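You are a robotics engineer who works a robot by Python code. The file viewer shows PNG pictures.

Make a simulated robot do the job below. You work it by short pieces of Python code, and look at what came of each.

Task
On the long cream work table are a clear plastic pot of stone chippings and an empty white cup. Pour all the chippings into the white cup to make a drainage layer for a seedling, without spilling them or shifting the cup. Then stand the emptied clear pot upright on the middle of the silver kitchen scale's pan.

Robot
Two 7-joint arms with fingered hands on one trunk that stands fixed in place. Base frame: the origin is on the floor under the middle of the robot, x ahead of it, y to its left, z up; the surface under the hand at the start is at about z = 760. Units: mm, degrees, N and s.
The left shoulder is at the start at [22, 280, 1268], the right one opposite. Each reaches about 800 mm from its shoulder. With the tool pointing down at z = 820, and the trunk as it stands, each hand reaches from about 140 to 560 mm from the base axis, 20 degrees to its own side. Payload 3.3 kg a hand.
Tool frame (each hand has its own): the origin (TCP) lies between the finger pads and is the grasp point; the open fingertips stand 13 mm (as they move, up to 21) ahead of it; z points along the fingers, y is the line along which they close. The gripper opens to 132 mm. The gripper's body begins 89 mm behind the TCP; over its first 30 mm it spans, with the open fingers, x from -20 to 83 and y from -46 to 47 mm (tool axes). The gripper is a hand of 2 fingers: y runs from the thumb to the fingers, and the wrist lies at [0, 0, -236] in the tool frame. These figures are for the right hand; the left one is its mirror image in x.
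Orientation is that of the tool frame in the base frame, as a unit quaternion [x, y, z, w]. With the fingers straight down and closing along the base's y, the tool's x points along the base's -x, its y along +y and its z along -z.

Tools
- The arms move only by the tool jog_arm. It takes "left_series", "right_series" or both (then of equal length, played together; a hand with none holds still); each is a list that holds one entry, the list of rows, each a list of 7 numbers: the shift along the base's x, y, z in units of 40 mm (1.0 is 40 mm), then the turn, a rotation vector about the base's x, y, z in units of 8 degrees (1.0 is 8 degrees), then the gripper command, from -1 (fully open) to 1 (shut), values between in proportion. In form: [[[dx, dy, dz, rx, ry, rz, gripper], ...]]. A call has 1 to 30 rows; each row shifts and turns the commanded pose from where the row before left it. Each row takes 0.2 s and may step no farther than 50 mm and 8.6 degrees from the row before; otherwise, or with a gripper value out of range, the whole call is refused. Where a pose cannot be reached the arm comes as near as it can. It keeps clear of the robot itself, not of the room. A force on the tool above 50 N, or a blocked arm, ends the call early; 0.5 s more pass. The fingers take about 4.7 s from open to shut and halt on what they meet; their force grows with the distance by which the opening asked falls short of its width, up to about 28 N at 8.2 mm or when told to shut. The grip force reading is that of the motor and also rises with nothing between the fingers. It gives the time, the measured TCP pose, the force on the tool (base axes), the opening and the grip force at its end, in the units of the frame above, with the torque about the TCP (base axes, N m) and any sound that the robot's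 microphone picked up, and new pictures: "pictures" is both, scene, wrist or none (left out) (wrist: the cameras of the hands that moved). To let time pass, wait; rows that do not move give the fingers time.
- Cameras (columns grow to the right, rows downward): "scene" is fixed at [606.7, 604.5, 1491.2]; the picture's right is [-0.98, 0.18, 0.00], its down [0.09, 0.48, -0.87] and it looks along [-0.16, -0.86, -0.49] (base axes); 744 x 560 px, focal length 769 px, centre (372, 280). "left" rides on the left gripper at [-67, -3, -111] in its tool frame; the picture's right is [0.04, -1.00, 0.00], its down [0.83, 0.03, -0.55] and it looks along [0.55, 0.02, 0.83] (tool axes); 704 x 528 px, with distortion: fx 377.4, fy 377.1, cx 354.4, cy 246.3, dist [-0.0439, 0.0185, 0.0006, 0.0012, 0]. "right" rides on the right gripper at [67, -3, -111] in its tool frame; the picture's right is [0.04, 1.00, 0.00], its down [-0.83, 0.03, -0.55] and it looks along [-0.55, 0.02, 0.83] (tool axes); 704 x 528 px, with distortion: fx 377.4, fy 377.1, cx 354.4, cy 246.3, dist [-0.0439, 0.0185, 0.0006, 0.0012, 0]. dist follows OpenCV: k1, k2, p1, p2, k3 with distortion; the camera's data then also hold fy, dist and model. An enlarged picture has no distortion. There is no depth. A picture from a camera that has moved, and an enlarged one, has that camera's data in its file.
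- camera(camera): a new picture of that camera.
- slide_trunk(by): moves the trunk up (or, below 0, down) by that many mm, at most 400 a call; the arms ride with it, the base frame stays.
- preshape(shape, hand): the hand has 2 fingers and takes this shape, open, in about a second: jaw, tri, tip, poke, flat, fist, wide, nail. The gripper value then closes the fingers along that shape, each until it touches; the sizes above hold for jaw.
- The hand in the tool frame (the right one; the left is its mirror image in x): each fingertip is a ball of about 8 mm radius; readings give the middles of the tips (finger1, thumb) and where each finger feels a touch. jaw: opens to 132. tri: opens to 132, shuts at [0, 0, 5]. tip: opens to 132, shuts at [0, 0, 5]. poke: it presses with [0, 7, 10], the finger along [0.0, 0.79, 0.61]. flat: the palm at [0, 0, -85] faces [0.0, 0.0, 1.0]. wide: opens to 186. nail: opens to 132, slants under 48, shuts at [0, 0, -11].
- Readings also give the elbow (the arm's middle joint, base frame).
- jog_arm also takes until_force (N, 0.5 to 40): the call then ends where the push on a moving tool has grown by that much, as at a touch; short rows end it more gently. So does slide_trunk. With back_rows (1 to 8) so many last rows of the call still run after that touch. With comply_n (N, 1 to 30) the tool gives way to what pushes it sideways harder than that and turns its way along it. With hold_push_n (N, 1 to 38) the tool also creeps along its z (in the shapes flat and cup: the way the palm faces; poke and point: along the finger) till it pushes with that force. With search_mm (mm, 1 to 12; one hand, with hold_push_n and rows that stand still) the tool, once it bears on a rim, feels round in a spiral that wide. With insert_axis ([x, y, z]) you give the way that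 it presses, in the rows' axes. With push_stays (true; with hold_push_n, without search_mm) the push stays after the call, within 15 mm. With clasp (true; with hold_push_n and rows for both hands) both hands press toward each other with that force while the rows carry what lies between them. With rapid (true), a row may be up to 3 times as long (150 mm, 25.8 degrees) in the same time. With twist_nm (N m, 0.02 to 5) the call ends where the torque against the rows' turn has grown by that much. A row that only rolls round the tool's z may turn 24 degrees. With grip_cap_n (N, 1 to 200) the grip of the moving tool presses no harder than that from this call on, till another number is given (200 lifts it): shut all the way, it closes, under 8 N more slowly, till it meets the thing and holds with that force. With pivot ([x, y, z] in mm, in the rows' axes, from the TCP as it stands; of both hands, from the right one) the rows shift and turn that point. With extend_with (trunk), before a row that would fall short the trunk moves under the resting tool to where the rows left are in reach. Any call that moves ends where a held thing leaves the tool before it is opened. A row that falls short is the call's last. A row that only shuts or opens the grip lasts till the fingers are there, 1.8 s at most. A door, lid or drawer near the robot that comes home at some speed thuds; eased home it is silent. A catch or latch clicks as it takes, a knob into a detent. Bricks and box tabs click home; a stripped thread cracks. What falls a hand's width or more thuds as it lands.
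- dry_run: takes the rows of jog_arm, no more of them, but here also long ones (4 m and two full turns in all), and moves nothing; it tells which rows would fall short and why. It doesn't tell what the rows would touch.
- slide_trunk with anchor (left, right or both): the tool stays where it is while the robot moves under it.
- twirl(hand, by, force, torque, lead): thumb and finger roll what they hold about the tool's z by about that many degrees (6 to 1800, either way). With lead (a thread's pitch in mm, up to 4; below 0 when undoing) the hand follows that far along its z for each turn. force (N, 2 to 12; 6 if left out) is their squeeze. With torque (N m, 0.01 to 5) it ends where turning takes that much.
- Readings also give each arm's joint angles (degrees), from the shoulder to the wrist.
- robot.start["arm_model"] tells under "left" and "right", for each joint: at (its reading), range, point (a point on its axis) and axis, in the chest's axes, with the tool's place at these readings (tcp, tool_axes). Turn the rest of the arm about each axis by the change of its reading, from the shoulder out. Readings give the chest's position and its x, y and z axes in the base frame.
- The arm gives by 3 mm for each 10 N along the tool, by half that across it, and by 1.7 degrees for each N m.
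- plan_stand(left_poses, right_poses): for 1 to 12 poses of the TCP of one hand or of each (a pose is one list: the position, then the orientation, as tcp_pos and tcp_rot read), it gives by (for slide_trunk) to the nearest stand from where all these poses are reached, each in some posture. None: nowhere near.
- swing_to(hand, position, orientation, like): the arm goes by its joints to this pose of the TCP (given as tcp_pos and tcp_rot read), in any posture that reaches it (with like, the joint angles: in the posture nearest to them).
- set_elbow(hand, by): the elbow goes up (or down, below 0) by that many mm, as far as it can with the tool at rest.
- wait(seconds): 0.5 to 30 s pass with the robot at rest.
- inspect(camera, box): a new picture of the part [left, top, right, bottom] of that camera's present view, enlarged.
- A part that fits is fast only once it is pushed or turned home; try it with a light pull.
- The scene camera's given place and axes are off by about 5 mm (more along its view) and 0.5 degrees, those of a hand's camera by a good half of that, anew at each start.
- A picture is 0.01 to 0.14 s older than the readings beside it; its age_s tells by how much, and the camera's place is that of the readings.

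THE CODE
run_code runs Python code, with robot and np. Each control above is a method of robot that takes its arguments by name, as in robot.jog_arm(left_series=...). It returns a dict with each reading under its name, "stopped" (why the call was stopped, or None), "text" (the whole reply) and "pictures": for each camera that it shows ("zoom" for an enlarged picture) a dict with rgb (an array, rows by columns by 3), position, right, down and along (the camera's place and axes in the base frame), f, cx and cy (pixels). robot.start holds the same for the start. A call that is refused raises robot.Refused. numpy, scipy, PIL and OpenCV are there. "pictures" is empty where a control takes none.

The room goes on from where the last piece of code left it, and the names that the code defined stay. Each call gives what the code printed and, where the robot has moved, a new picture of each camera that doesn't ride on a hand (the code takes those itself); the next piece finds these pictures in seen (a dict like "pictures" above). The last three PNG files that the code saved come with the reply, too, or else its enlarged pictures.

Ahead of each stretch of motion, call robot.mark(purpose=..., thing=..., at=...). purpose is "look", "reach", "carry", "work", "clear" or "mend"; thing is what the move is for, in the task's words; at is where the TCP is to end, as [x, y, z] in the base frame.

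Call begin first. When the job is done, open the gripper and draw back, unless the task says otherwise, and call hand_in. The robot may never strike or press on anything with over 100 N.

Request:
begin()

```text
The code runs in /workdir/runs/start0.
time: 0.0
left_tcp_pos: [454.8, 279.4, 1147.8]
left_tcp_rot: [0.0, 1.0, 0.0, -0.001]
left_contact_force: [-0.4, -0.1, 0.0]
left_ft_torque: [-0.04, -0.03, -0.03]
left_gripper_width: 131.6
left_gripper_force: 0.1
left_shape: jaw
left_fingertips: [[0.1, 74.5, 4.5], [0.0, -74.8, 4.9]]
left_joint angles: [131.9, 18.9, -128.5, 73.4, -81.2, 43.0, -135.5]
left_elbow: [246.6, 356.2, 1443.6]
right_tcp_pos: [391.0, -440.8, 1192.0]
right_tcp_rot: [0.0, 1.0, 0.0, 0.0]
right_contact_force: [-1.3, -0.2, -0.4]
right_ft_torque: [0.02, 0.02, -0.02]
right_gripper_width: 131.8
right_gripper_force: 0.0
right_shape: jaw
right_fingertips: [[-0.1, 74.1, 4.3], [0.3, -74.7, 5.2]]
right_joint angles: [-30.0, 146.1, 29.1, 78.8, -83.9, 47.8, 21.3]
right_elbow: [173.8, -431.8, 1469.1]
trunk travel left (down, up): [-550.0, 211.0]
chest position: [6.9, -1.8, 1267.4]
chest axes: [[0.9999, 0.0002, -0.0144], [-0.0002, 1.0, 0.0007], [0.0144, -0.0007, 0.9999]]
at 0 s; pictures: scene
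```

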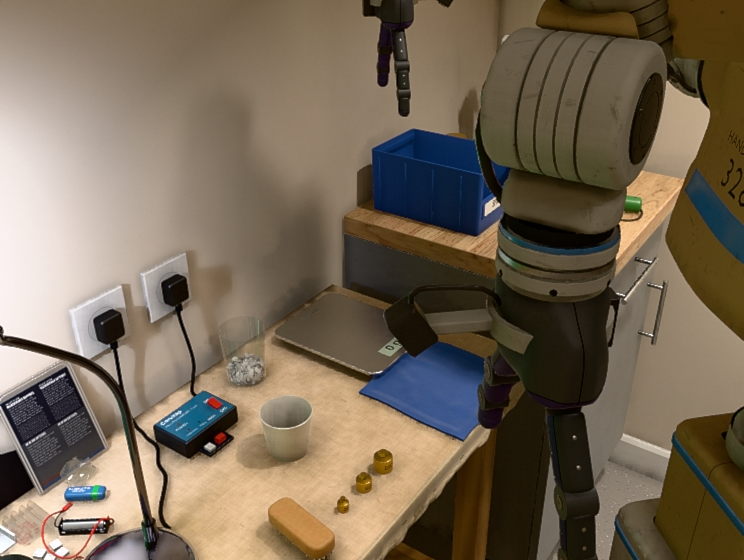

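```python
from PIL import Image
print(robot.start.keys())
print(robot.start['arm_model'])
P={}
for c in ['left','right','scene']:
    r=robot.camera(camera=c)
    p=r['pictures'][c]; P[c]=p
    print(c,{k:v for k,v in p.items() if k!='rgb'})
    if c!='scene': Image.fromarray(p['rgb']).save(f'{c}.png')
r=robot.inspect(camera='scene',box=[200,270,440,480])
Z0=r['pictures']['zoom']
print({k:v for k,v in Z0.items() if k!='rgb'})
Image.fromarray(Z0['rgb']).save('z0.png')
```

```text
dict_keys(['stopped', 'text', 'time', 'left_tcp_pos', 'left_tcp_rot', 'left_contact_force', 'left_ft_torque', 'left_gripper_width', 'left_gripper_force', 'left_shape', 'left_fingertips', 'left_joint angles', 'left_elbow', 'right_tcp_pos', 'right_tcp_rot', 'right_contact_force', 'right_ft_torque', 'right_gripper_width', 'right_gripper_force', 'right_shape', 'right_fingertips', 'right_joint angles', 'right_elbow', 'trunk travel left (down, up)', 'chest position', 'chest axes', 'pictures', 'arm_model'])
{'left': {'at': [131.87, 18.89, -128.47, 73.45, -81.17, 43.01, -135.51], 'range': [[-66.0, 170.0], [-23.0, 147.0], [-147.0, 147.0], [2.0, 144.0], [-84.0, 84.0], [-115.0, 115.0], [-172.0, 172.0]], 'point': [[15.1, 215.1, 0.8], [15.1, 281.1, 0.7], [76.5, 309.4, 56.1], [236.7, 354.6, 177.1], [405.4, 247.0, 177.1], [440.1, 281.4, 125.9], [441.0, 281.4, 70.9]], 'axis': [[0.0, -1.0, 0.0007], [-0.6703, 0.0005, 0.7421], [-0.7021, -0.3242, -0.634], [0.3753, 0.5881, -0.7164], [-0.5007, -0.5218, -0.6906], [-0.7132, 0.7008, -0.0125], [-0.0171, 0.0004, 0.9999]], 'slides': [False, False, False, False, False, False, False], 'tcp': [444.1, 281.3, -110.4], 'tool_axes': [[-0.9999, 0.0001, -0.0171], [0.0002, 1.0, -0.0004], [0.0171, -0.0004, -0.9999]]}, 'right': {'at': [-29.99, 146.1, 29.14, 78.78, -83.87, 47.84, 21.31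], 'range': [[-66.0, 170.0], [-23.0, 147.0], [-147.0, 147.0], [2.0, 144.0], [-84.0, 84.0], [-115.0, 115.0], [-172.0, 172.0]], 'point': [[15.1, -213.3, 1.1], [15.1, -279.3, 1.1], [51.1, -328.0, 64.1], [160.4, -430.1, 205.4], [356.3, -390.8, 215.8], [376.2, -439.7, 168.7], [377.2, -439.7, 113.7]], 'axis': [[0.0, -1.0, 0.0007], [-0.868, 0.0004, 0.4965], [0.4121, -0.5572, 0.7209], [-0.1809, 0.7254, 0.6641], [0.2305, -0.6252, 0.7457], [0.9313, 0.3638, 0.0171], [0.0184, 0.0, -0.9998]], 'slides': [False, False, False, False, False, False, False], 'tcp': [380.6, -439.7, -67.6], 'tool_axes': [[-0.9998, -0.0003, -0.0184], [-0.0003, 1.0, 0.0], [0.0184, 0.0, -0.9998]]}}
left {'position': array([ 521.9,  278. , 1259.4]), 'right': array([-0.038 , -0.9993, -0.0037]), 'down': array([-0.8324,  0.0296,  0.5534]), 'along': array([-0.5529,  0.0241, -0.8329]), 'f': 377.4, 'cx': 354.4, 'cy': 246.3, 'fy': 377.1, 'dist': array([-0.0439,  0.0185,  0.0006,  0.0012,  0.    ]), 'model': 'radial', 'age_s': 0.029}
right {'position': array([ 324.7, -444.5, 1301.3]), 'right': array([-0.0427,  0.999 ,  0.0015]), 'down': array([0.8313, 0.0347, 0.5547]), 'along': array([ 0.5542,  0.0248, -0.8321]), 'f': 377.4, 'cx': 354.4, 'cy': 246.3, 'fy': 377.1, 'dist': array([-0.0439,  0.0185,  0.0006,  0.0012,  0.    ]), 'model': 'radial', 'age_s': 0.041}
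scene {'position': array([ 606.7,  604.5, 1491.2]), 'right': array([-0.9841,  0.1777,  0.    ]), 'down': array([ 0.0869,  0.4811, -0.8723]), 'along': array([-0.1551, -0.8584, -0.4889]), 'f': 769.3, 'cx': 372.0, 'cy': 280.0, 'age_s': 0.065}
{'position': array([ 606.7,  604.5, 1491.2]), 'right': array([-0.9841,  0.1777,  0.    ]), 'down': array([ 0.0869,  0.4811, -0.8723]), 'along': array([-0.1551, -0.8584, -0.4889]), 'f': 2051.4, 'cx': 510.7, 'cy': 26.7, 'age_s': 0.065}
at 0 s; pictures: left.png, right.png, z0.png
```

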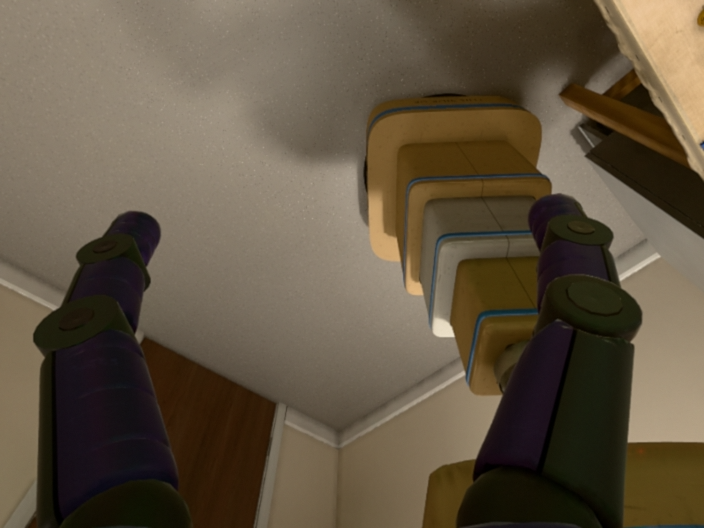

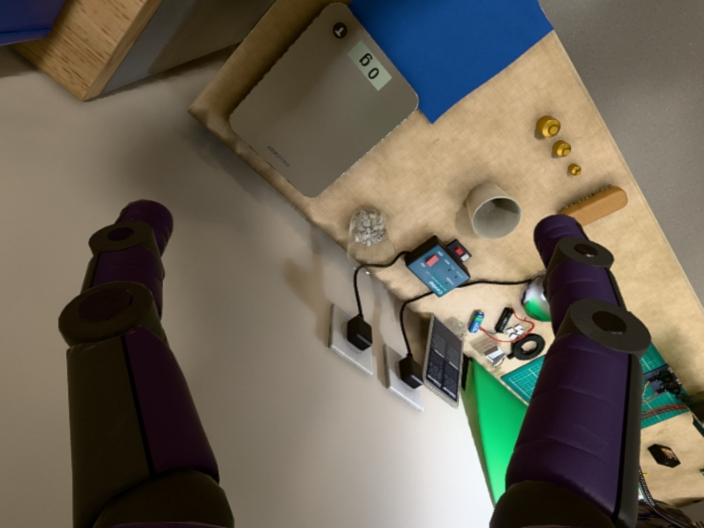

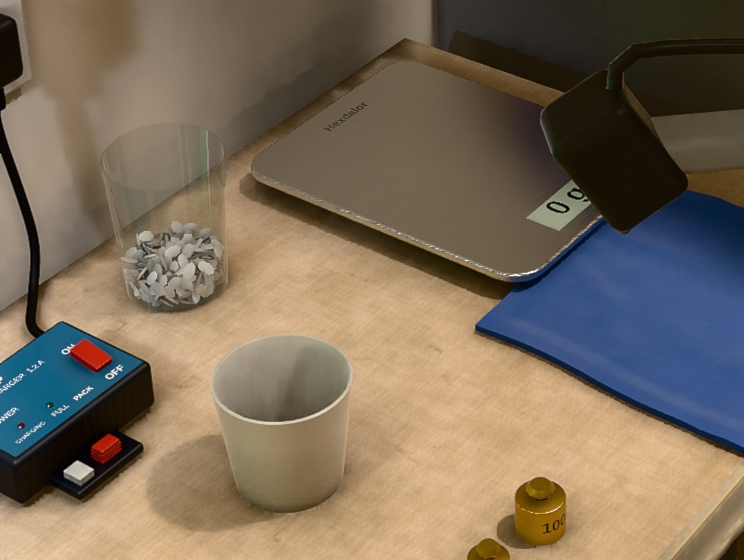

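```python
def zoom(cam,box,name):
    r=robot.inspect(camera=cam,box=box)
    z=r['pictures']['zoom']
    Image.fromarray(z['rgb']).save(name+'.png')
    print(name,z['rgb'].shape,{k:v for k,v in z.items() if k!='rgb'})
    return z
ZR1=zoom('right',[320,140,540,305],'zr1')
ZS1=zoom('scene',[180,300,310,398],'zs1')
ZS2=zoom('scene',[225,380,355,478],'zs2')
```

```text
zr1 (525, 704, 3) {'position': array([ 324.7, -444.5, 1301.3]), 'right': array([-0.0427,  0.999 ,  0.0015]), 'down': array([0.8313, 0.0347, 0.5547]), 'along': array([ 0.5542,  0.0248, -0.8321]), 'f': 1186.4, 'cx': 111.3, 'cy': 338.5, 'age_s': 0.041}
zs1 (560, 744, 3) {'position': array([ 606.7,  604.5, 1491.2]), 'right': array([-0.9841,  0.1777,  0.    ]), 'down': array([ 0.0869,  0.4811, -0.8723]), 'along': array([-0.1551, -0.8584, -0.4889]), 'f': 4396.0, 'cx': 1097.7, 'cy': -114.3, 'age_s': 0.065}
zs2 (560, 744, 3) {'position': array([ 606.7,  604.5, 1491.2]), 'right': array([-0.9841,  0.1777,  0.    ]), 'down': array([ 0.0869,  0.4811, -0.8723]), 'along': array([-0.1551, -0.8584, -0.4889]), 'f': 4396.0, 'cx': 840.6, 'cy': -571.4, 'age_s': 0.065}
at 0 s; pictures: zr1.png, zs1.png, zs2.png
```

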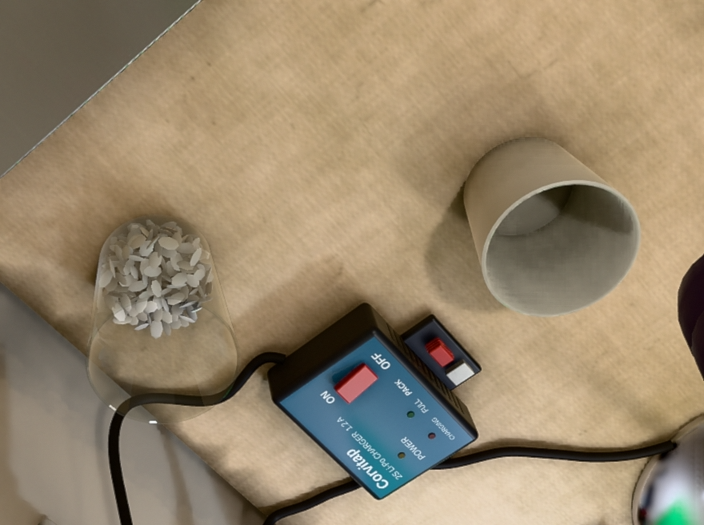

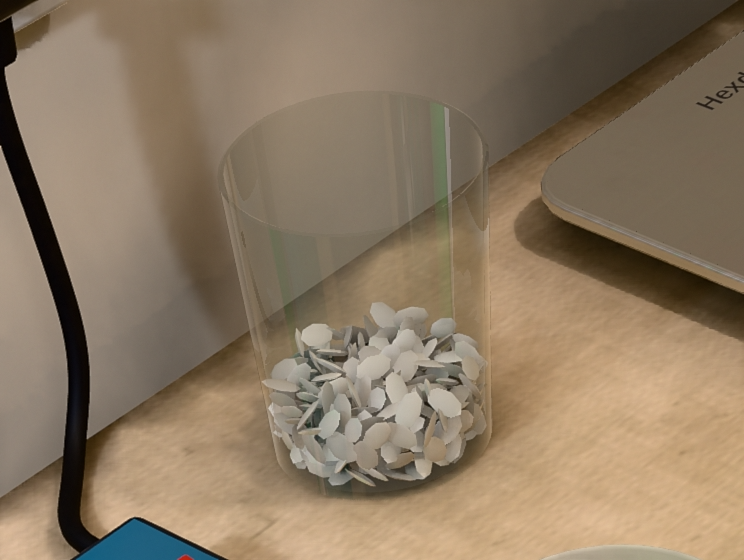

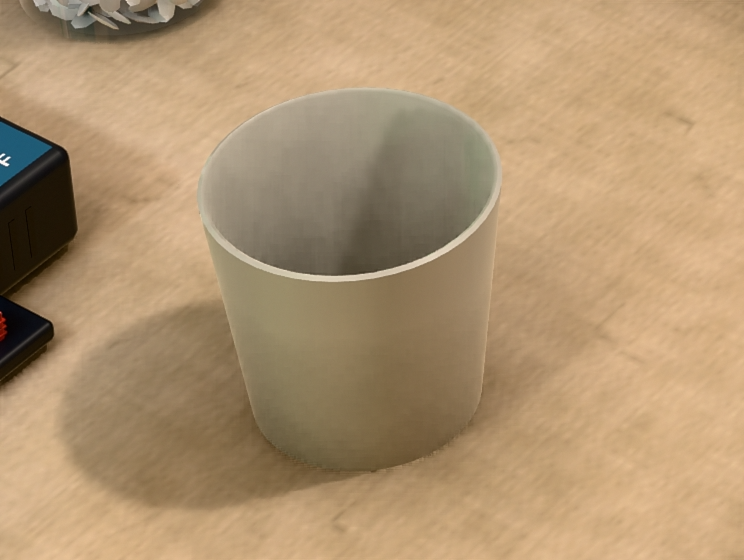

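```python
ZR2=zoom('right',[320,190,430,290],'zr2')
ZR3=zoom('right',[180,0,460,210],'zr3')
ZS3=zoom('scene',[260,270,420,390],'zs3')
def ray(c,u,v):
    d=c['along']+c['right']*(u-c['cx'])/c['f']+c['down']*(v-c['cy'])/c.get('fy',c['f'])
    return np.array(c['position'],float),d/np.linalg.norm(d)
def tri(*obs):
    A=np.zeros((3,3));b=np.zeros(3);R=[ray(*o) for o in obs]
    for p,d in R:
        M=np.eye(3)-np.outer(d,d);A+=M;b+=M@p
    x=np.linalg.solve(A,b)
    return x.round(1),[round(float(np.linalg.norm(np.cross(x-p,d))),1) for p,d in R]
def onz(c,u,v,z):
    p,d=ray(c,u,v);return p+d*(z-p[2])/d[2]
def proj(c,X):
    X=np.atleast_2d(X)-c['position'];z=X@c['along']
    return np.c_[c['cx']+c['f']*(X@c['right'])/z,c['cy']+c.get('fy',c['f'])*(X@c['down'])/z]
print('cup rim',tri((ZR1,560,247),(ZS2,350,184)))
print('pot rim',tri((ZR1,163,357),(ZS1,354,163)))
print('sw',tri((ZR1,355,384),(Z0,90,353)))
print('red',tri((ZR1,440,351),(Z0,106,444)))
print('white',tri((ZR1,460,373),(Z0,79,469)))
```

```text
zr2 (525, 704, 3) {'position': array([ 324.7, -444.5, 1301.3]), 'right': array([-0.0427,  0.999 ,  0.0015]), 'down': array([0.8313, 0.0347, 0.5547]), 'along': array([ 0.5542,  0.0248, -0.8321]), 'f': 1974.9, 'cx': 243.7, 'cy': 295.4, 'age_s': 0.041}
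zr3 (525, 704, 3) {'position': array([ 324.7, -444.5, 1301.3]), 'right': array([-0.0427,  0.999 ,  0.0015]), 'down': array([0.8313, 0.0347, 0.5547]), 'along': array([ 0.5542,  0.0248, -0.8321]), 'f': 916.2, 'cx': 438.9, 'cy': 613.0, 'age_s': 0.041}
zs3 (560, 744, 3) {'position': array([ 606.7,  604.5, 1491.2]), 'right': array([-0.9841,  0.1777,  0.    ]), 'down': array([ 0.0869,  0.4811, -0.8723]), 'along': array([-0.1551, -0.8584, -0.4889]), 'f': 3577.2, 'cx': 520.8, 'cy': 47.5, 'age_s': 0.065}
cup rim (array([ 578.3, -226.6,  826.1]), [3.7, 3.7])
pot rim (array([ 629. , -406.1,  852.8]), [3.1, 3.1])
sw (array([ 677. , -300.7,  800. ]), [4.2, 4.2])
red (array([ 670.8, -252. ,  776.4]), [3.7, 3.7])
white (array([ 685.3, -237.6,  774.5]), [4.2, 4.2])
at 0 s; pictures: zr2.png, zr3.png, zs3.png
```

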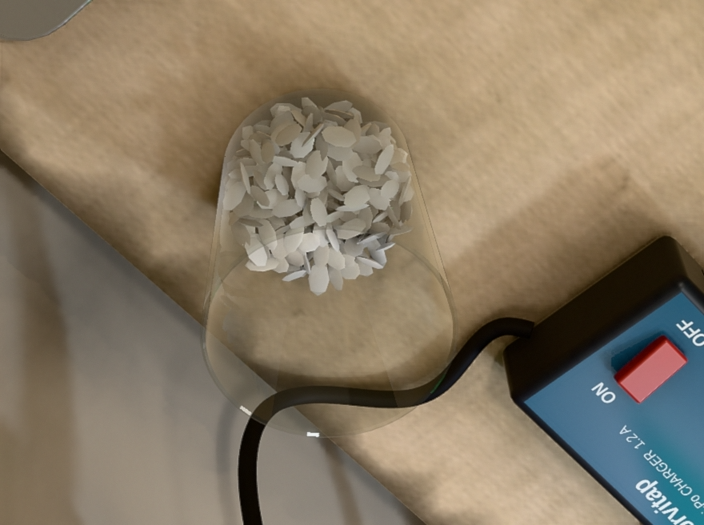

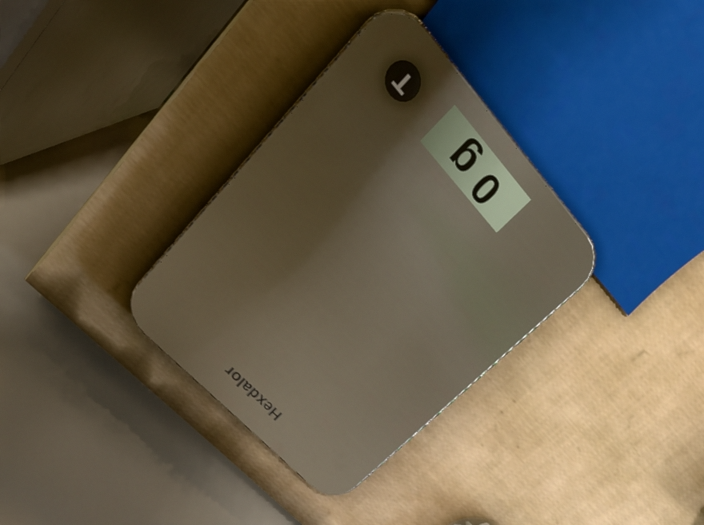

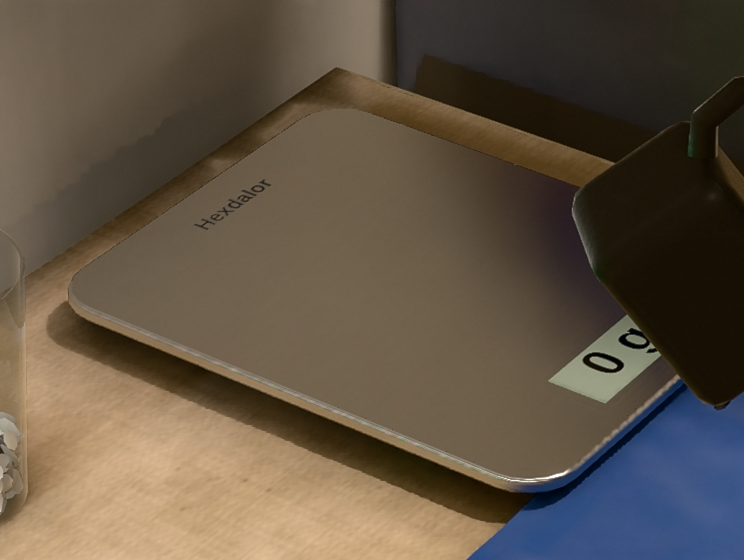

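```python
ZS4=zoom('scene',[330,30,460,128],'zs4')
for t in [[391.1,-440.8+74.1,1192-4.3],[390.7,-440.8-74.7,1192-5.2]]:
    print(proj(ZS4,np.array(t)))
ZR4=zoom('right',[300,230,620,470],'zr4')
ZS5=zoom('scene',[0,240,420,560],'zs5')
```

```text
zs4 (560, 744, 3) {'position': array([ 606.7,  604.5, 1491.2]), 'right': array([-0.9841,  0.1777,  0.    ]), 'down': array([ 0.0869,  0.4811, -0.8723]), 'along': array([-0.1551, -0.8584, -0.4889]), 'f': 4396.0, 'cx': 240.6, 'cy': 1428.6, 'age_s': 0.065}
[[411.98022303 470.88595254]]
[[292.64797814 305.99441853]]
zr4 (525, 704, 3) {'position': array([ 324.7, -444.5, 1301.3]), 'right': array([-0.0427,  0.999 ,  0.0015]), 'down': array([0.8313, 0.0347, 0.5547]), 'along': array([ 0.5542,  0.0248, -0.8321]), 'f': 806.9, 'cx': 121.2, 'cy': 35.7, 'age_s': 0.041}
zs5 (560, 744, 3) {'position': array([ 606.7,  604.5, 1491.2]), 'right': array([-0.9841,  0.1777,  0.    ]), 'down': array([ 0.0869,  0.4811, -0.8723]), 'along': array([-0.1551, -0.8584, -0.4889]), 'f': 1346.3, 'cx': 651.0, 'cy': 70.0, 'age_s': 0.065}
at 0 s; pictures: zs4.png, zr4.png, zs5.png
```

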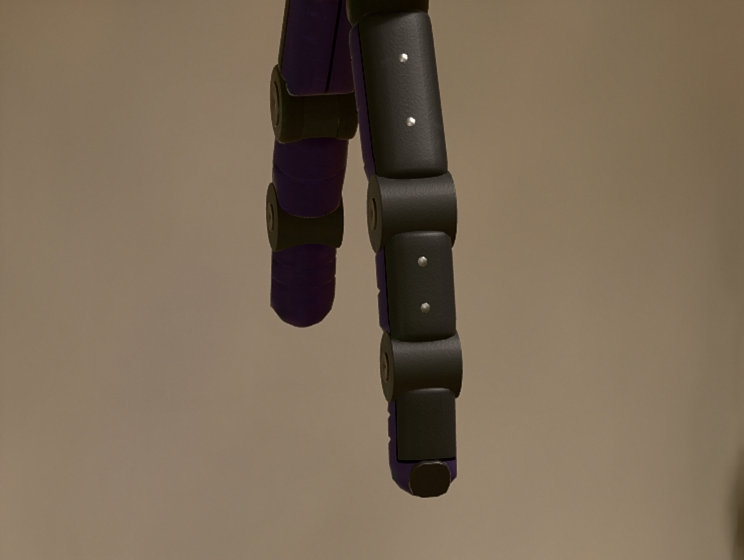

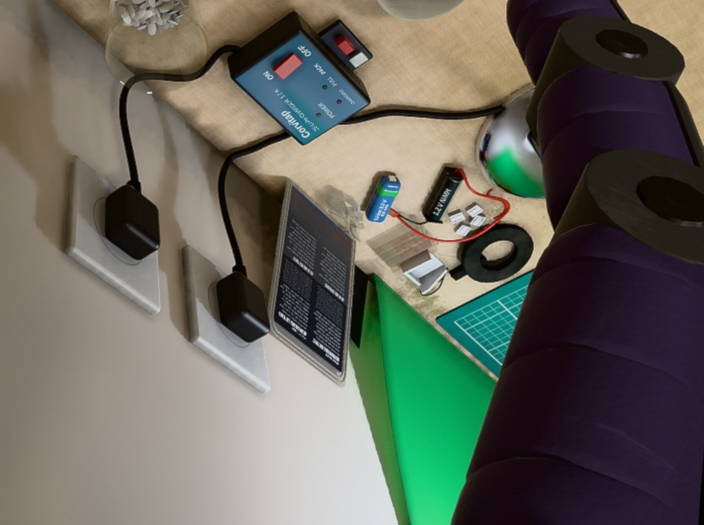

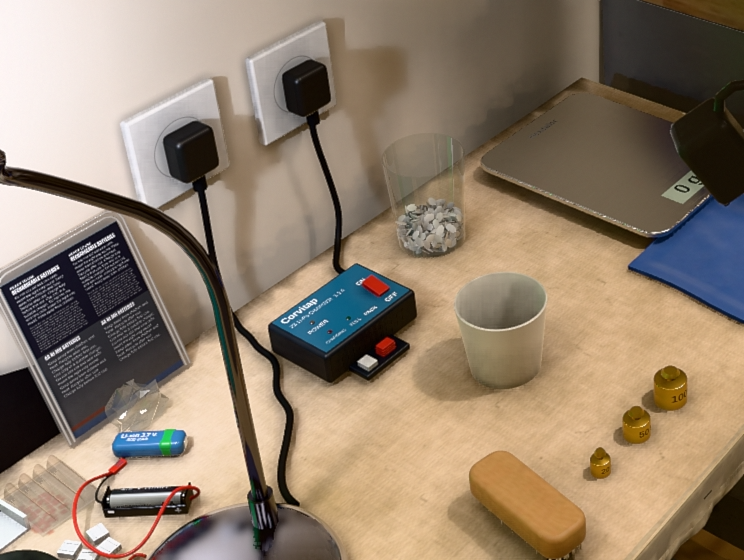

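```python
from scipy.optimize import least_squares
from scipy.spatial.transform import Rotation as Rot
def adj(c,x):
    R=Rot.from_rotvec(np.radians(x[3:6]));d=dict(c)
    d['position']=np.array(c['position'])+x[:3]
    for k in ['right','down','along']: d[k]=R.apply(np.array(c[k]))
    return d
pairs=[('tabcorner',ZR3,(26,278),ZS3,(337,68)),('d1',ZR3,(497,232),ZS3,(548,380)),('d2',ZR3,(531,200),ZS3,(605,403)),('0',ZR3,(485,190),ZS3,(603,362)),
('H',ZR3,(276,415),ZS3,(202,224)),('cloth',ZR3,(629,316),Z0,(476,326)),('sw',ZR2,(650,369),Z0,(91,351)),('red',ZR1,(441,352),Z0,(106,444)),('white',ZR1,(460,374),Z0,(79,469)),
('led',ZR1,(411,414),Z0,(50,405)),('led2',ZR1,(431,436),Z0,(21,426)),('sock1',ZR4,(157,314),ZS5,(250,57)),('sock2',ZR4,(268,393),ZS5,(124,124)),('sock1b',ZR4,(70,250),ZS5,(326,21)),('sock2b',ZR4,(192,340),ZS5,(214,79))]
known=[(ZS4,(423,464),[391.1,-366.7,1187.7]),(ZS4,(302,297),[390.7,-515.5,1186.8])]
def res(x):
    r=list(x[:3]/np.array([4,7,5]))+list(x[3:6]/0.4)+list(x[6:9]/2)+list(x[9:12]/0.25)
    for n,a,ua,b,ub in pairs:
        p,d=ray(adj(a,x[6:]),*ua);q,e=ray(adj(b,x[:6]),*ub)
        nn=np.cross(d,e);r.append((p-q)@nn/np.linalg.norm(nn)/1.0)
    for c,u,X in known: r+=list((proj(adj(c,x[:6]),np.array(X))[0]-u)/6)
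    return np.array(r)
s=least_squares(res,np.zeros(12));XS,XR=s.x[:6],s.x[6:]
print(s.x.round(2),s.fun.round(1))
for n,a,ua,b,ub in pairs: print(n,tri((adj(a,XR),*ua),(adj(b,XS),*ub)))
def circ(c,r,n=360):
    t=np.linspace(0,2*np.pi,n);return np.c_[c[0]+r*np.cos(t),c[1]+r*np.sin(t),np.full(n,c[2])]
def fitc(obs,x0):
    def f(x):
        o=[]
        for c,pts in obs:
            for u in pts:
                p=onz(c,*u,x[2]);o.append(np.hypot(*(p[:2]-x[:2]))-x[3])
        return np.array(o)
    s=least_squares(f,x0);return s.x.round(1),s.fun.round(1)
cupR=fitc([(adj(ZR1,XR),[(482,260),(639,235),(570,180),(553,315),(500,213),(620,284),(500,298)]),(adj(ZS2,XS),[(198,197),(502,172),(360,88),(335,281),(240,124),(440,252),(240,258),(460,115)])],[578,-226,826,38])
potR=fitc([(adj(ZR2,XR),[(202,335),(454,335),(313,437),(245,414),(400,418),(425,269)]),(adj(ZS1,XS),[(219,177),(489,152),(375,91),(330,235),(270,112),(450,108),(260,222)])],[629,-406,852,35])
print(cupR,potR)
```

```text
[-1.53 -1.75 -1.19 -0.01 -0.41  0.12 -2.54  0.66  0.37  0.09  0.25 -0.14] [-0.4 -0.3 -0.2 -0.  -1.   0.3 -1.3  0.3  0.2  0.4  1.  -0.6  0.4 -0.3
 -0.7 -1.   0.3 -1.2  1.4  1.5  0.2  0.2 -0.1  0.9 -0.4 -0.4 -1.7  0.5
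 -0.2  0.6  0.2]
tabcorner (array([ 459.7, -671.4,  761.7]), [0.2, 0.2])
d1 (array([ 420.6, -407.1,  780.8]), [0.1, 0.1])
d2 (array([ 404. , -390.3,  780.5]), [0.3, 0.3])
0 (array([ 400. , -414.8,  780.6]), [0.5, 0.5])
H (array([ 528.4, -531.1,  780.7]), [0.2, 0.2])
cloth (array([ 465.3, -326.4,  766.3]), [0.6, 0.6])
sw (array([ 677.7, -300.7,  798.5]), [0.7, 0.7])
red (array([ 672.4, -251.2,  775. ]), [0.7, 0.7])
white (array([ 687.1, -237.1,  772.9]), [0.1, 0.1])
led (array([ 699.9, -266.1,  793.5]), [0.1, 0.1])
led2 (array([ 714.5, -252.4,  793.1]), [0.0, 0.0])
sock1 (array([ 761.3, -401.9,  963.9]), [0.4, 0.4])
sock2 (array([ 847.5, -316.7,  961.8]), [0.2, 0.2])
sock1b (array([ 703. , -458.6,  963. ]), [0.2, 0.2])
sock2b (array([ 788.4, -376.1,  961.7]), [0.8, 0.8])
(array([ 580. , -225.8,  825.6,   35.6]), array([-0.2, -0.3,  0.2, -0.3,  1.1,  0.9, -1.3,  0.2,  0.3,  0.2,  0.2,
        0.6, -0.8,  0.2, -0.9])) (array([ 632.2, -406.7,  851.4,   35.2]), array([-0.5, -0.1, -0.2, -0.2,  0.1, -0.9, -0. ,  1.2,  0. ,  0.3,  0.7,
       -0.4,  0.1]))
at 0 s; pictures: none, as the robot has not moved
```

```python
import cv2
def overlay(c,curves,name=None):
    im=c['rgb'].copy()
    for C in curves:
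        for u in proj(c,C)[::4] if len(C)>30 else proj(c,C):
            if np.all(np.abs(u)<5000): cv2.circle(im,(int(round(u[0])),int(round(u[1]))),1,(255,0,0),-1)
    if name: Image.fromarray(im).save(name)
    return im
cv=[circ([632.2,-406.7,851.4],35.2),circ([632.2,-406.7,761],29.5),circ([580,-225.8,825.6],35.6),circ([580,-225.8,761],28)]
a=overlay(adj(ZS1,XS),cv);b=overlay(adj(ZS2,XS),cv)
Image.fromarray(np.hstack([a,b])).save('o1.png')
a=overlay(adj(ZR2,XR),cv);b=overlay(adj(ZR1,XR),cv)
Image.fromarray(np.hstack([a,b])).save('o2.png')
c=adj(ZR3,XR)
# scale edges
E=[[(150,265),(355,32)],[(430,35),(580,220)],[(570,297),(370,476)],[(300,478),(150,340)]]
L=[[onz(c,*u,780.6)[:2] for u in e] for e in E]
def inter(a,b):
    t=np.linalg.solve(np.c_[a[1]-a[0],-(b[1]-b[0])],b[0]-a[0]);return a[0]+t[0]*(a[1]-a[0])
SC=np.array([inter(L[i],L[(i+1)%4]) for i in range(4)]);print(SC.round(1),SC.mean(0),[np.linalg.norm(SC[i]-SC[i-1]).round(1) for i in range(4)])
print('T',onz(c,402,80,780.6))
S=adj(P['scene'],XS)
print('wall line',onz(adj(ZS1,XS),0,497,761),onz(adj(ZS1,XS),730,5,761))
print('front edge',onz(S,370,553,761),onz(S,470,445,761))
def undist(c,u,v):
    K=np.array([[c['f'],0,c['cx']],[0,c['fy'],c['cy']],[0,0,1]])
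    return cv2.undistortPoints(np.array([[[u,v]]],float),K,np.array(c['dist']),P=K)[0,0]
Rr=adj(P['right'],XR)
print('counter corner',tri((Rr,*undist(Rr,82,99)),(S,345,216)))
print('weights',tri((Rr,*undist(Rr,551,130)),(S,383,453)))
print('charger',[onz(adj(ZR1,XR),*u,793).round() for u in [(377,330),(272,395),(380,499),(476,440)]])
print('lamp base',onz(S,150,545,780))
for k in ['text']: print(robot.start[k])
```

```text
[[ 315.6 -464.1]
 [ 432.3 -343.6]
 [ 589.4 -498.3]
 [ 468.2 -617.8]] [ 451.36435883 -480.96663144] [np.float64(216.6), np.float64(167.8), np.float64(220.5), np.float64(170.2)]
T [ 352.42801999 -459.12630485  780.6       ]
wall line [ 735.4694304  -397.37410109  761.        ] [ 512.91210202 -620.41564042  761.        ]
front edge [500.7336042  -25.41515181 761.        ] [ 330.43624406 -186.09532165  761.        ]
counter corner (array([ 422.6, -740.2,  871.1]), [0.2, 0.2])
weights (array([ 459.1, -165.6,  785.9]), [0.9, 0.9])
charger [array([ 647., -293.,  793.]), array([ 690., -342.,  793.]), array([ 761., -273.,  793.]), array([ 716., -227.,  793.])]
lamp base [754.81491056 -67.42200146 780.        ]
time: 0.0
left_tcp_pos: [454.8, 279.4, 1147.8]
left_tcp_rot: [0.0, 1.0, 0.0, -0.001]
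left_contact_force: [-0.4, -0.1, 0.0]
left_ft_torque: [-0.04, -0.03, -0.03]
left_gripper_width: 131.6
left_gripper_force: 0.1
left_shape: jaw
left_fingertips: [[0.1, 74.5, 4.5], [0.0, -74.8, 4.9]]
left_joint angles: [131.9, 18.9, -128.5, 73.4, -81.2, 43.0, -135.5]
left_elbow: [246.6, 356.2, 1443.6]
right_tcp_pos: [391.0, -440.8, 1192.0]
right_tcp_rot: [0.0, 1.0, 0.0, 0.0]
right_contact_force: [-1.3, -0.2, -0.4]
right_ft_torque: [0.02, 0.02, -0.02]
right_gripper_width: 131.8
right_gripper_force: 0.0
right_shape: jaw
right_fingertips: [[-0.1, 74.1, 4.3], [0.3, -74.7, 5.2]]
right_joint angles: [-30.0, 146.1, 29.1, 78.8, -83.9, 47.8, 21.3]
right_elbow: [173.8, -431.8, 1469.1]
trunk travel left (down, up): [-550.0, 211.0]
chest position: [6.9, -1.8, 1267.4]
chest axes: [[0.9999, 0.0002, -0.0144], [-0.0002, 1.0, 0.0007], [0.0144, -0.0007, 0.9999]]
at 0 s; pictures: o1.png, o2.png
```

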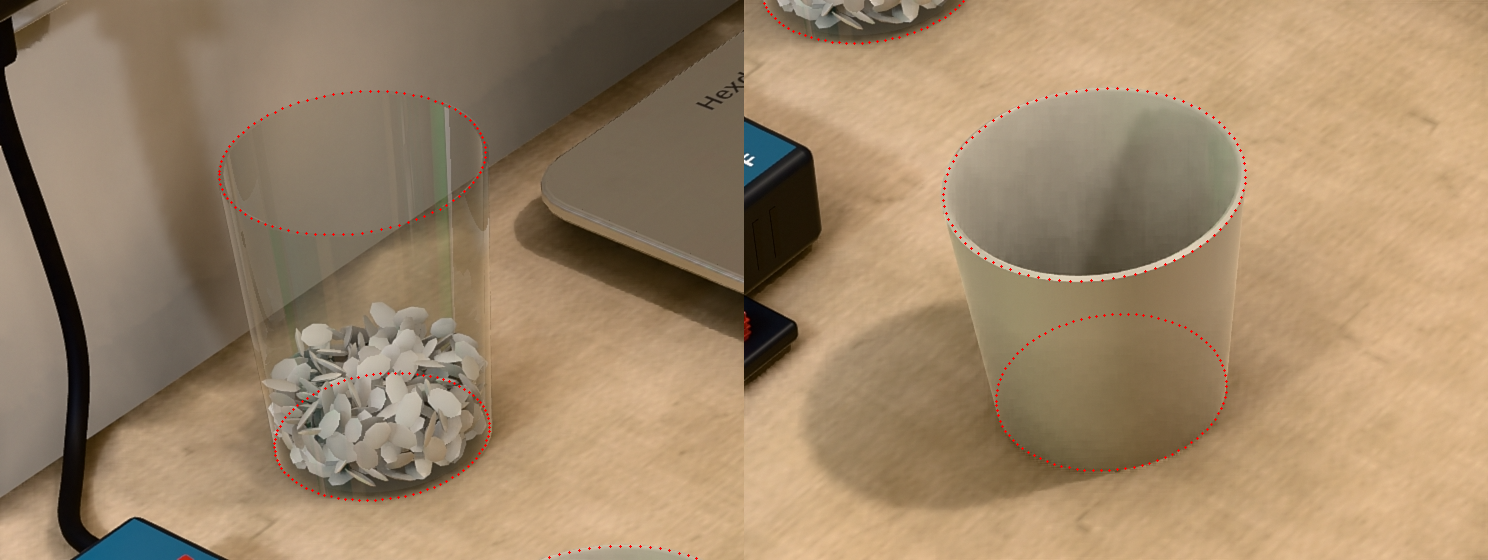

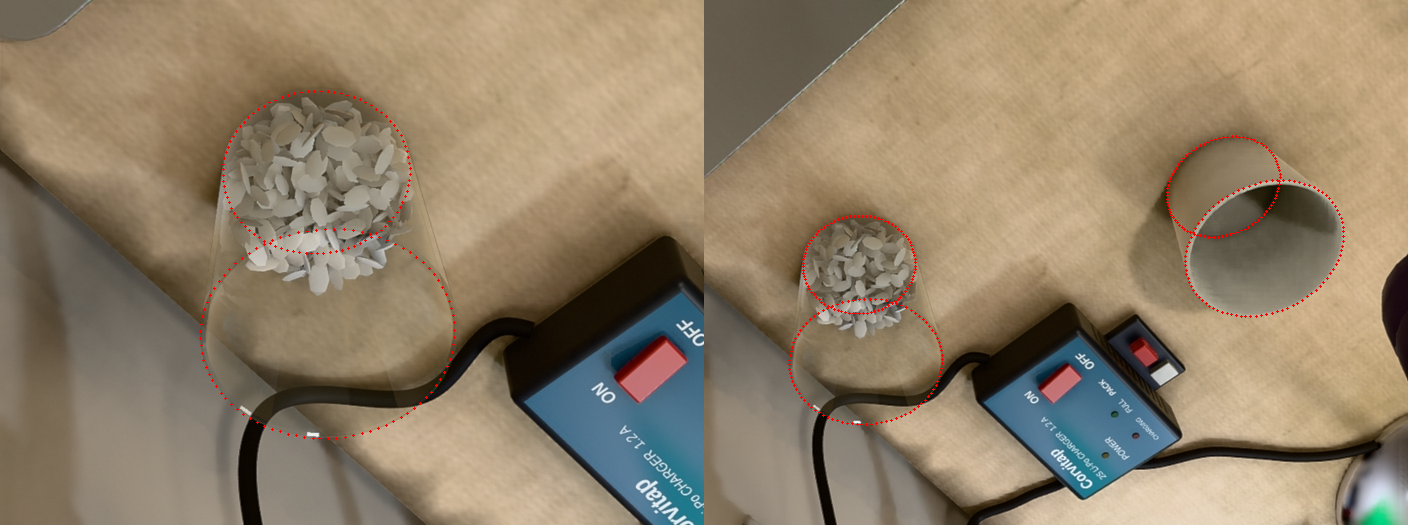

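```python
AM=robot.start['arm_model']['right']
CH=np.array(robot.start['chest position']);CA=np.array(robot.start['chest axes']).T
q0=np.array(AM['at']);QR=np.array(AM['range']);PT=np.array(AM['point']);AX=np.array(AM['axis']);AX/=np.linalg.norm(AX,axis=1)[:,None]
TA=Rot.from_matrix(np.array(AM['tool_axes']).T).as_matrix()
def rodr(a,t):
    K=np.array([[0,-a[2],a[1]],[a[2],0,-a[0]],[-a[1],a[0],0]]);return np.eye(3)+np.sin(t)*K+(1-np.cos(t))*K@K
def fk(q,dz=0):
    R=CA.copy();t=CH+[0,0,dz];pts=[];axs=[]
    for i in range(7):
        pts.append(R@PT[i]+t);axs.append(R@AX[i])
        Ri=rodr(AX[i],np.radians(q[i]-q0[i]));t=t+R@(PT[i]-Ri@PT[i]);R=R@Ri
    return R@np.array(AM['tcp'])+t,R@TA,np.array(pts),np.array(axs)
print([np.round(x,2) for x in fk(q0)])
QM=QR.mean(1);QH=(QR[:,1]-QR[:,0])/2
def ik(p,Rm,q,dz=0,it=60,null=0.0):
    q=np.array(q,float)
    for k in range(it):
        x,R,pts,axs=fk(q,dz)
        e=np.r_[(p-x)/300,Rot.from_matrix(Rm@R.T).as_rotvec()]
        if np.linalg.norm(e)<1e-4 and (null==0 or k>8):break
        J=np.r_[np.cross(axs,x-pts).T/300,axs.T]
        n=np.linalg.norm(e)
        if n>0.4:e*=0.4/n
        w=np.ones(7)
        for _ in range(3):
            Jw=J*w;Ji=Jw.T@np.linalg.inv(Jw@Jw.T+1e-4*np.eye(6));dq=Ji@e
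            if null and k<8:
                g=-((q-QM)/QH)**5*w;dq+=null*(g-Ji@Jw@g)
            qn=q+np.degrees(dq);bad=((qn<QR[:,0])&(q<=QR[:,0]+1e-6))|((qn>QR[:,1])&(q>=QR[:,1]-1e-6))
            if not bad.any():break
            w[bad]=0
        q=np.clip(qn,QR[:,0],QR[:,1])
    x,R,pts,axs=fk(q,dz)
    return q,np.linalg.norm(p-x),np.degrees(Rot.from_matrix(Rm@R.T).magnitude()),pts
def graspR(psi,th,up):
    psi,th=np.radians([psi,th]);z=np.array([np.cos(psi)*np.cos(th),np.sin(psi)*np.cos(th),-np.sin(th)])
    y=np.array([-np.sin(psi),np.cos(psi),0])*(-1 if up else 1)
    return np.c_[np.cross(y,z),y,z]
POT=np.array([632.2,-406.7,761.]);CUP=np.array([580,-225.8,825.6])
rng=np.random.default_rng(0)
for dz in [0,-150]:
  for up in [0,1]:
    for psi in [-15,-35]:
        sols=[]
        for k in range(14):
            q,e,er,pts=ik(POT+[0,0,44],graspR(psi,28,up),QM+QH*rng.uniform(-.9,.9,7) if k else q0,dz)
            if e<1 and er<.5:
                for _ in range(6): q,e,er,pts=ik(POT+[0,0,44],graspR(psi,28,up),q,dz,null=.3)
                if not any(np.abs(q-s).max()<25 for s in sols): sols.append(q);print(dz,up,psi,k,q.round(),pts[3].round())
```

```text
[array([ 386.58, -441.38, 1194.02]), array([[-1., -0.,  0.],
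       [-0.,  1.,  0.],
       [-0.,  0., -1.]]), array([[  22.06, -215.1 , 1268.13],
       [  22.07, -281.1 , 1268.09],
       [  58.98, -329.83, 1330.53],
       [ 170.33, -432.01, 1470.17],
       [ 366.35, -392.68, 1477.77],
       [ 385.58, -441.54, 1430.36],
       [ 385.79, -441.5 , 1375.35]]), array([[ 0.  , -1.  , -0.  ],
       [-0.86, -0.  ,  0.51],
       [ 0.42, -0.56,  0.71],
       [-0.17,  0.72,  0.67],
       [ 0.24, -0.63,  0.74],
       [ 0.93,  0.36,  0.  ],
       [ 0.  ,  0.  , -1.  ]])]
0 0 -15 1 [ 43.  25. -74.  39.  16. -23. -11.] [ 212. -380. 1069.]
0 0 -15 3 [ 30.   5.   5.  41.   6.  -9. -85.] [ 189. -311. 1030.]
0 0 -35 3 [  51.   -5.   80.   12.    0.   24. -150.] [ 250. -284. 1085.]
0 0 -35 5 [  53.    6. -100.   12.    0.  -36.   29.] [ 250. -284. 1085.]
0 1 -15 2 [33. -2. 30. 41. -1. -8. 70.] [ 197. -284. 1034.]
0 1 -15 3 [ 30.   7.  -1.  41.   7. -10. 100.] [ 189. -317. 1030.]
0 1 -15 5 [  59.   25. -124.   41.   10.  -32. -144.] [ 249. -382. 1113.]
0 1 -15 7 [ 43. -11.  75.  40. -11. -12.  28.] [ 226. -254. 1060.]
0 1 -35 2 [51. -5. 80. 12.  0. 24. 30.] [ 250. -284. 1085.]
0 1 -35 3 [  53.    6. -100.   12.   -0.  -36. -150.] [ 250. -284. 1085.]
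-150 0 -15 2 [ 25.  18.  -9.  81.   6. -46. -69.] [ 164. -365.  876.]
-150 0 -15 3 [ 57.  47. -77.  82.  -3. -47.   0.] [ 207. -476. 1002.]
-150 0 -15 6 [ 93. -18. 139.  82.  -2. -38. 142.] [ 305. -208. 1106.]
-150 0 -15 12 [ 39.  41. -48.  82.   0. -48. -24.] [ 183. -456.  947.]
-150 0 -35 1 [ 37.  14. -34.  68.  44. -54. -68.] [ 211. -338.  902.]
-150 0 -35 2 [ 65.  35. -84.  72. -18. -68.  25.] [ 253. -426. 1011.]
-150 0 -35 4 [ 55.  34. -71.  73.   4. -69.  -3.] [ 235. -422.  975.]
-150 0 -35 7 [ 91. -23. 145.  72. -20. -11. 156.] [ 297. -182. 1099.]
-150 1 -15 2 [ 25.  11.  -1.  81.   7. -45.  99.] [ 165. -335.  869.]
-150 1 -15 7 [ 87. -23. 128.  82.  -1. -38. -28.] [ 297. -188. 1084.]
-150 1 -15 9 [  84.   44. -121.   81.   -7.  -45. -147.] [ 246. -465. 1078.]
-150 1 -35 1 [ 91. -23. 145.  72. -20. -11. -24.] [ 297. -182. 1099.]
-150 1 -35 6 [ 36.   9. -25.  67.  46. -49. 101.] [ 210. -314.  896.]
-150 1 -35 7 [  80.   30. -107.   69.  -39.  -59. -120.] [ 282. -403. 1061.]
at 0 s; pictures: none, as the robot has not moved
```

```python
def walld(X): X=np.atleast_2d(X);return (1132.5-(X[:,0]-X[:,1]))/2**.5
def rows_between(p0,R0,p1,R1,g,n):
    d=(np.array(p1)-p0)/40/n;r=np.degrees(Rot.from_matrix(R1@R0.T).as_rotvec())/8/n
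    return [list(map(float,[*d,*r,g]))]*n
ps=np.array(robot.start['right_tcp_pos']);Rs=Rot.from_quat(robot.start['right_tcp_rot']).as_matrix()
for up in [0,1]:
    Rg=graspR(-15,28,up);pg=POT+[0,0,44]
    r=robot.dry_run(right_series=[rows_between(ps,Rs,pg-100*Rg[:,2],Rg,-1,10)+rows_between(pg-100*Rg[:,2],Rg,pg,Rg,-1,2)])
    print(up,r['text'])
def swingstats(qa,qb,dz=0):
    X=[fk(qa+(qb-qa)*t,dz) for t in np.linspace(0,1,30)]
    p=np.array([x[0] for x in X]);d=p[-1]-p[0];d/=np.linalg.norm(d)
    dev=np.linalg.norm(np.cross(p-p[0],d),axis=1).max()
    w=min(walld(np.array([x[0]+x[1]@[0,83,13],x[0]+x[1]@[0,-83,13],x[0]+x[1]@[95,0,-120]])).min() for x in X)
    return round(dev),round(w),round(p[:,2].min())
for dz in [0,-100]:
  for up,seeds in [(1,[[30,7,-1,60,7,-30,100],[30,25,-35,60,7,-30,130],[35,-5,30,60,7,-30,70],[60,45,-100,70,0,-40,-160]]),(0,[[57,47,-77,82,-3,-47,0],[80,47,-120,82,-3,-47,30],[39,41,-48,82,0,-48,-24]])]:
    for back,hh in [(110,0),(180,30)]:
      Rg=graspR(-15,28,up)
      for sd in seeds:
        q,e,er,pts=ik(pg-back*Rg[:,2]+[0,0,hh],Rg,sd,dz)
        print(dz,up,back,q.round(),round(e),swingstats(q0,q,dz))
```

```text
0 right hand would fall short: row 8, 9, 10, 11, 12 (row 8: joint 1, 2 at its end (1 is at the shoulder); short by 14.0 mm and 2.0 degrees; another posture of the arm reaches the last pose; with extend_with the robot looks for a place from which the rows are in reach)
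right fingertips at the last pose, as now bent (base frame): [[654.0, -336.0, 804.0], [616.0, -479.0, 804.0]]
1 right hand would fall short: row 2, 3, 4, 5, 6, 7, 8, 9, 10, 11, 12 (row 2: joint 2, 5 at its end (1 is at the shoulder); short by 13.0 mm and 6.0 degrees; another posture of the arm reaches the last pose; with extend_with the robot looks for a place from which the rows are in reach)
right fingertips at the last pose, as now bent (base frame): [[616.0, -479.0, 804.0], [654.0, -336.0, 804.0]]
0 1 110 [  4.   7.  -2.  89.  13. -32.  98.] 0 (182, -8, 857)
0 1 110 [ 12.  32. -36.  88.  26. -39. 129.] 0 (220, -26, 857)
0 1 110 [ 10. -16.  29.  90.  -2. -31.  69.] 0 (189, -15, 857)
0 1 110 [  61.   46. -118.   88.   28.  -56. -172.] 0 (330, -39, 823)
0 1 180 [ -6.   8.  -5. 114.  21. -46.  91.] 0 (139, 62, 920)
0 1 180 [  5.  39. -41. 113.  43. -53. 117.] 0 (177, 34, 920)
0 1 180 [ -0. -23.  25. 115.  -1. -44.  67.] 0 (128, 57, 920)
0 1 180 [  84.   46. -147.  113.   42.  -72. -172.] 3 (303, -18, 871)
0 0 110 [ 45.  47. -95.  88.  31. -51. -10.] 0 (303, -33, 846)
0 0 110 [  72.   42. -134.   89.   23.  -59.   23.] 0 (346, 25, 797)
0 0 110 [ 25.  43. -63.  88.  30. -45. -31.] 0 (259, -49, 856)
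0 0 180 [  52.   54. -109.  112.   57.  -64.  -30.] 0 (258, -35, 919)
0 0 180 [  77.   48. -143.  112.   56.  -71.   -7.] 0 (292, -9, 892)
0 0 180 [ 26.  52. -74. 113.  52. -59. -46.] 0 (218, -35, 920)
-100 1 110 [  7.  10.  -2. 108.  16. -53.  94.] 0 (162, 5, 857)
-100 1 110 [ 14.  39. -31. 107.  20. -58. 130.] 0 (196, -10, 857)
-100 1 110 [ 13. -18.  24. 108.   8. -50.  62.] 0 (170, -2, 857)
-100 1 110 [  68.   57. -106.  108.   10.  -63. -172.] 0 (295, -25, 827)
-100 1 180 [  7.  19. -20. 128.  57. -69.  70.] 0 (149, 25, 920)
-100 1 180 [ 30.  55. -64. 128.  56. -75. 120.] 0 (189, 23, 920)
-100 1 180 [ 10. -21.  12. 129.  35. -64.  39.] 0 (152, 28, 920)
-100 1 180 [  56.   66.  -81.  129.   -6.  -76. -171.] 0 (254, -2, 895)
-100 0 110 [ 52.  58. -85. 108.  14. -62.  -6.] 0 (271, -23, 846)
-100 0 110 [  84.   54. -126.  108.    5.  -64.   24.] 0 (315, 31, 798)
-100 0 110 [ 29.  52. -55. 108.  18. -60. -28.] 0 (230, -37, 857)
-100 0 180 [ 54.  66. -81. 129.  -1. -76.   4.] 0 (249, 5, 899)
-100 0 180 [ 67.  65. -87. 129. -31. -76.  35.] 0 (283, 53, 868)
-100 0 180 [ 45.  64. -77. 129.  26. -76. -22.] 0 (224, -19, 920)
at 0 s; pictures: scene
```

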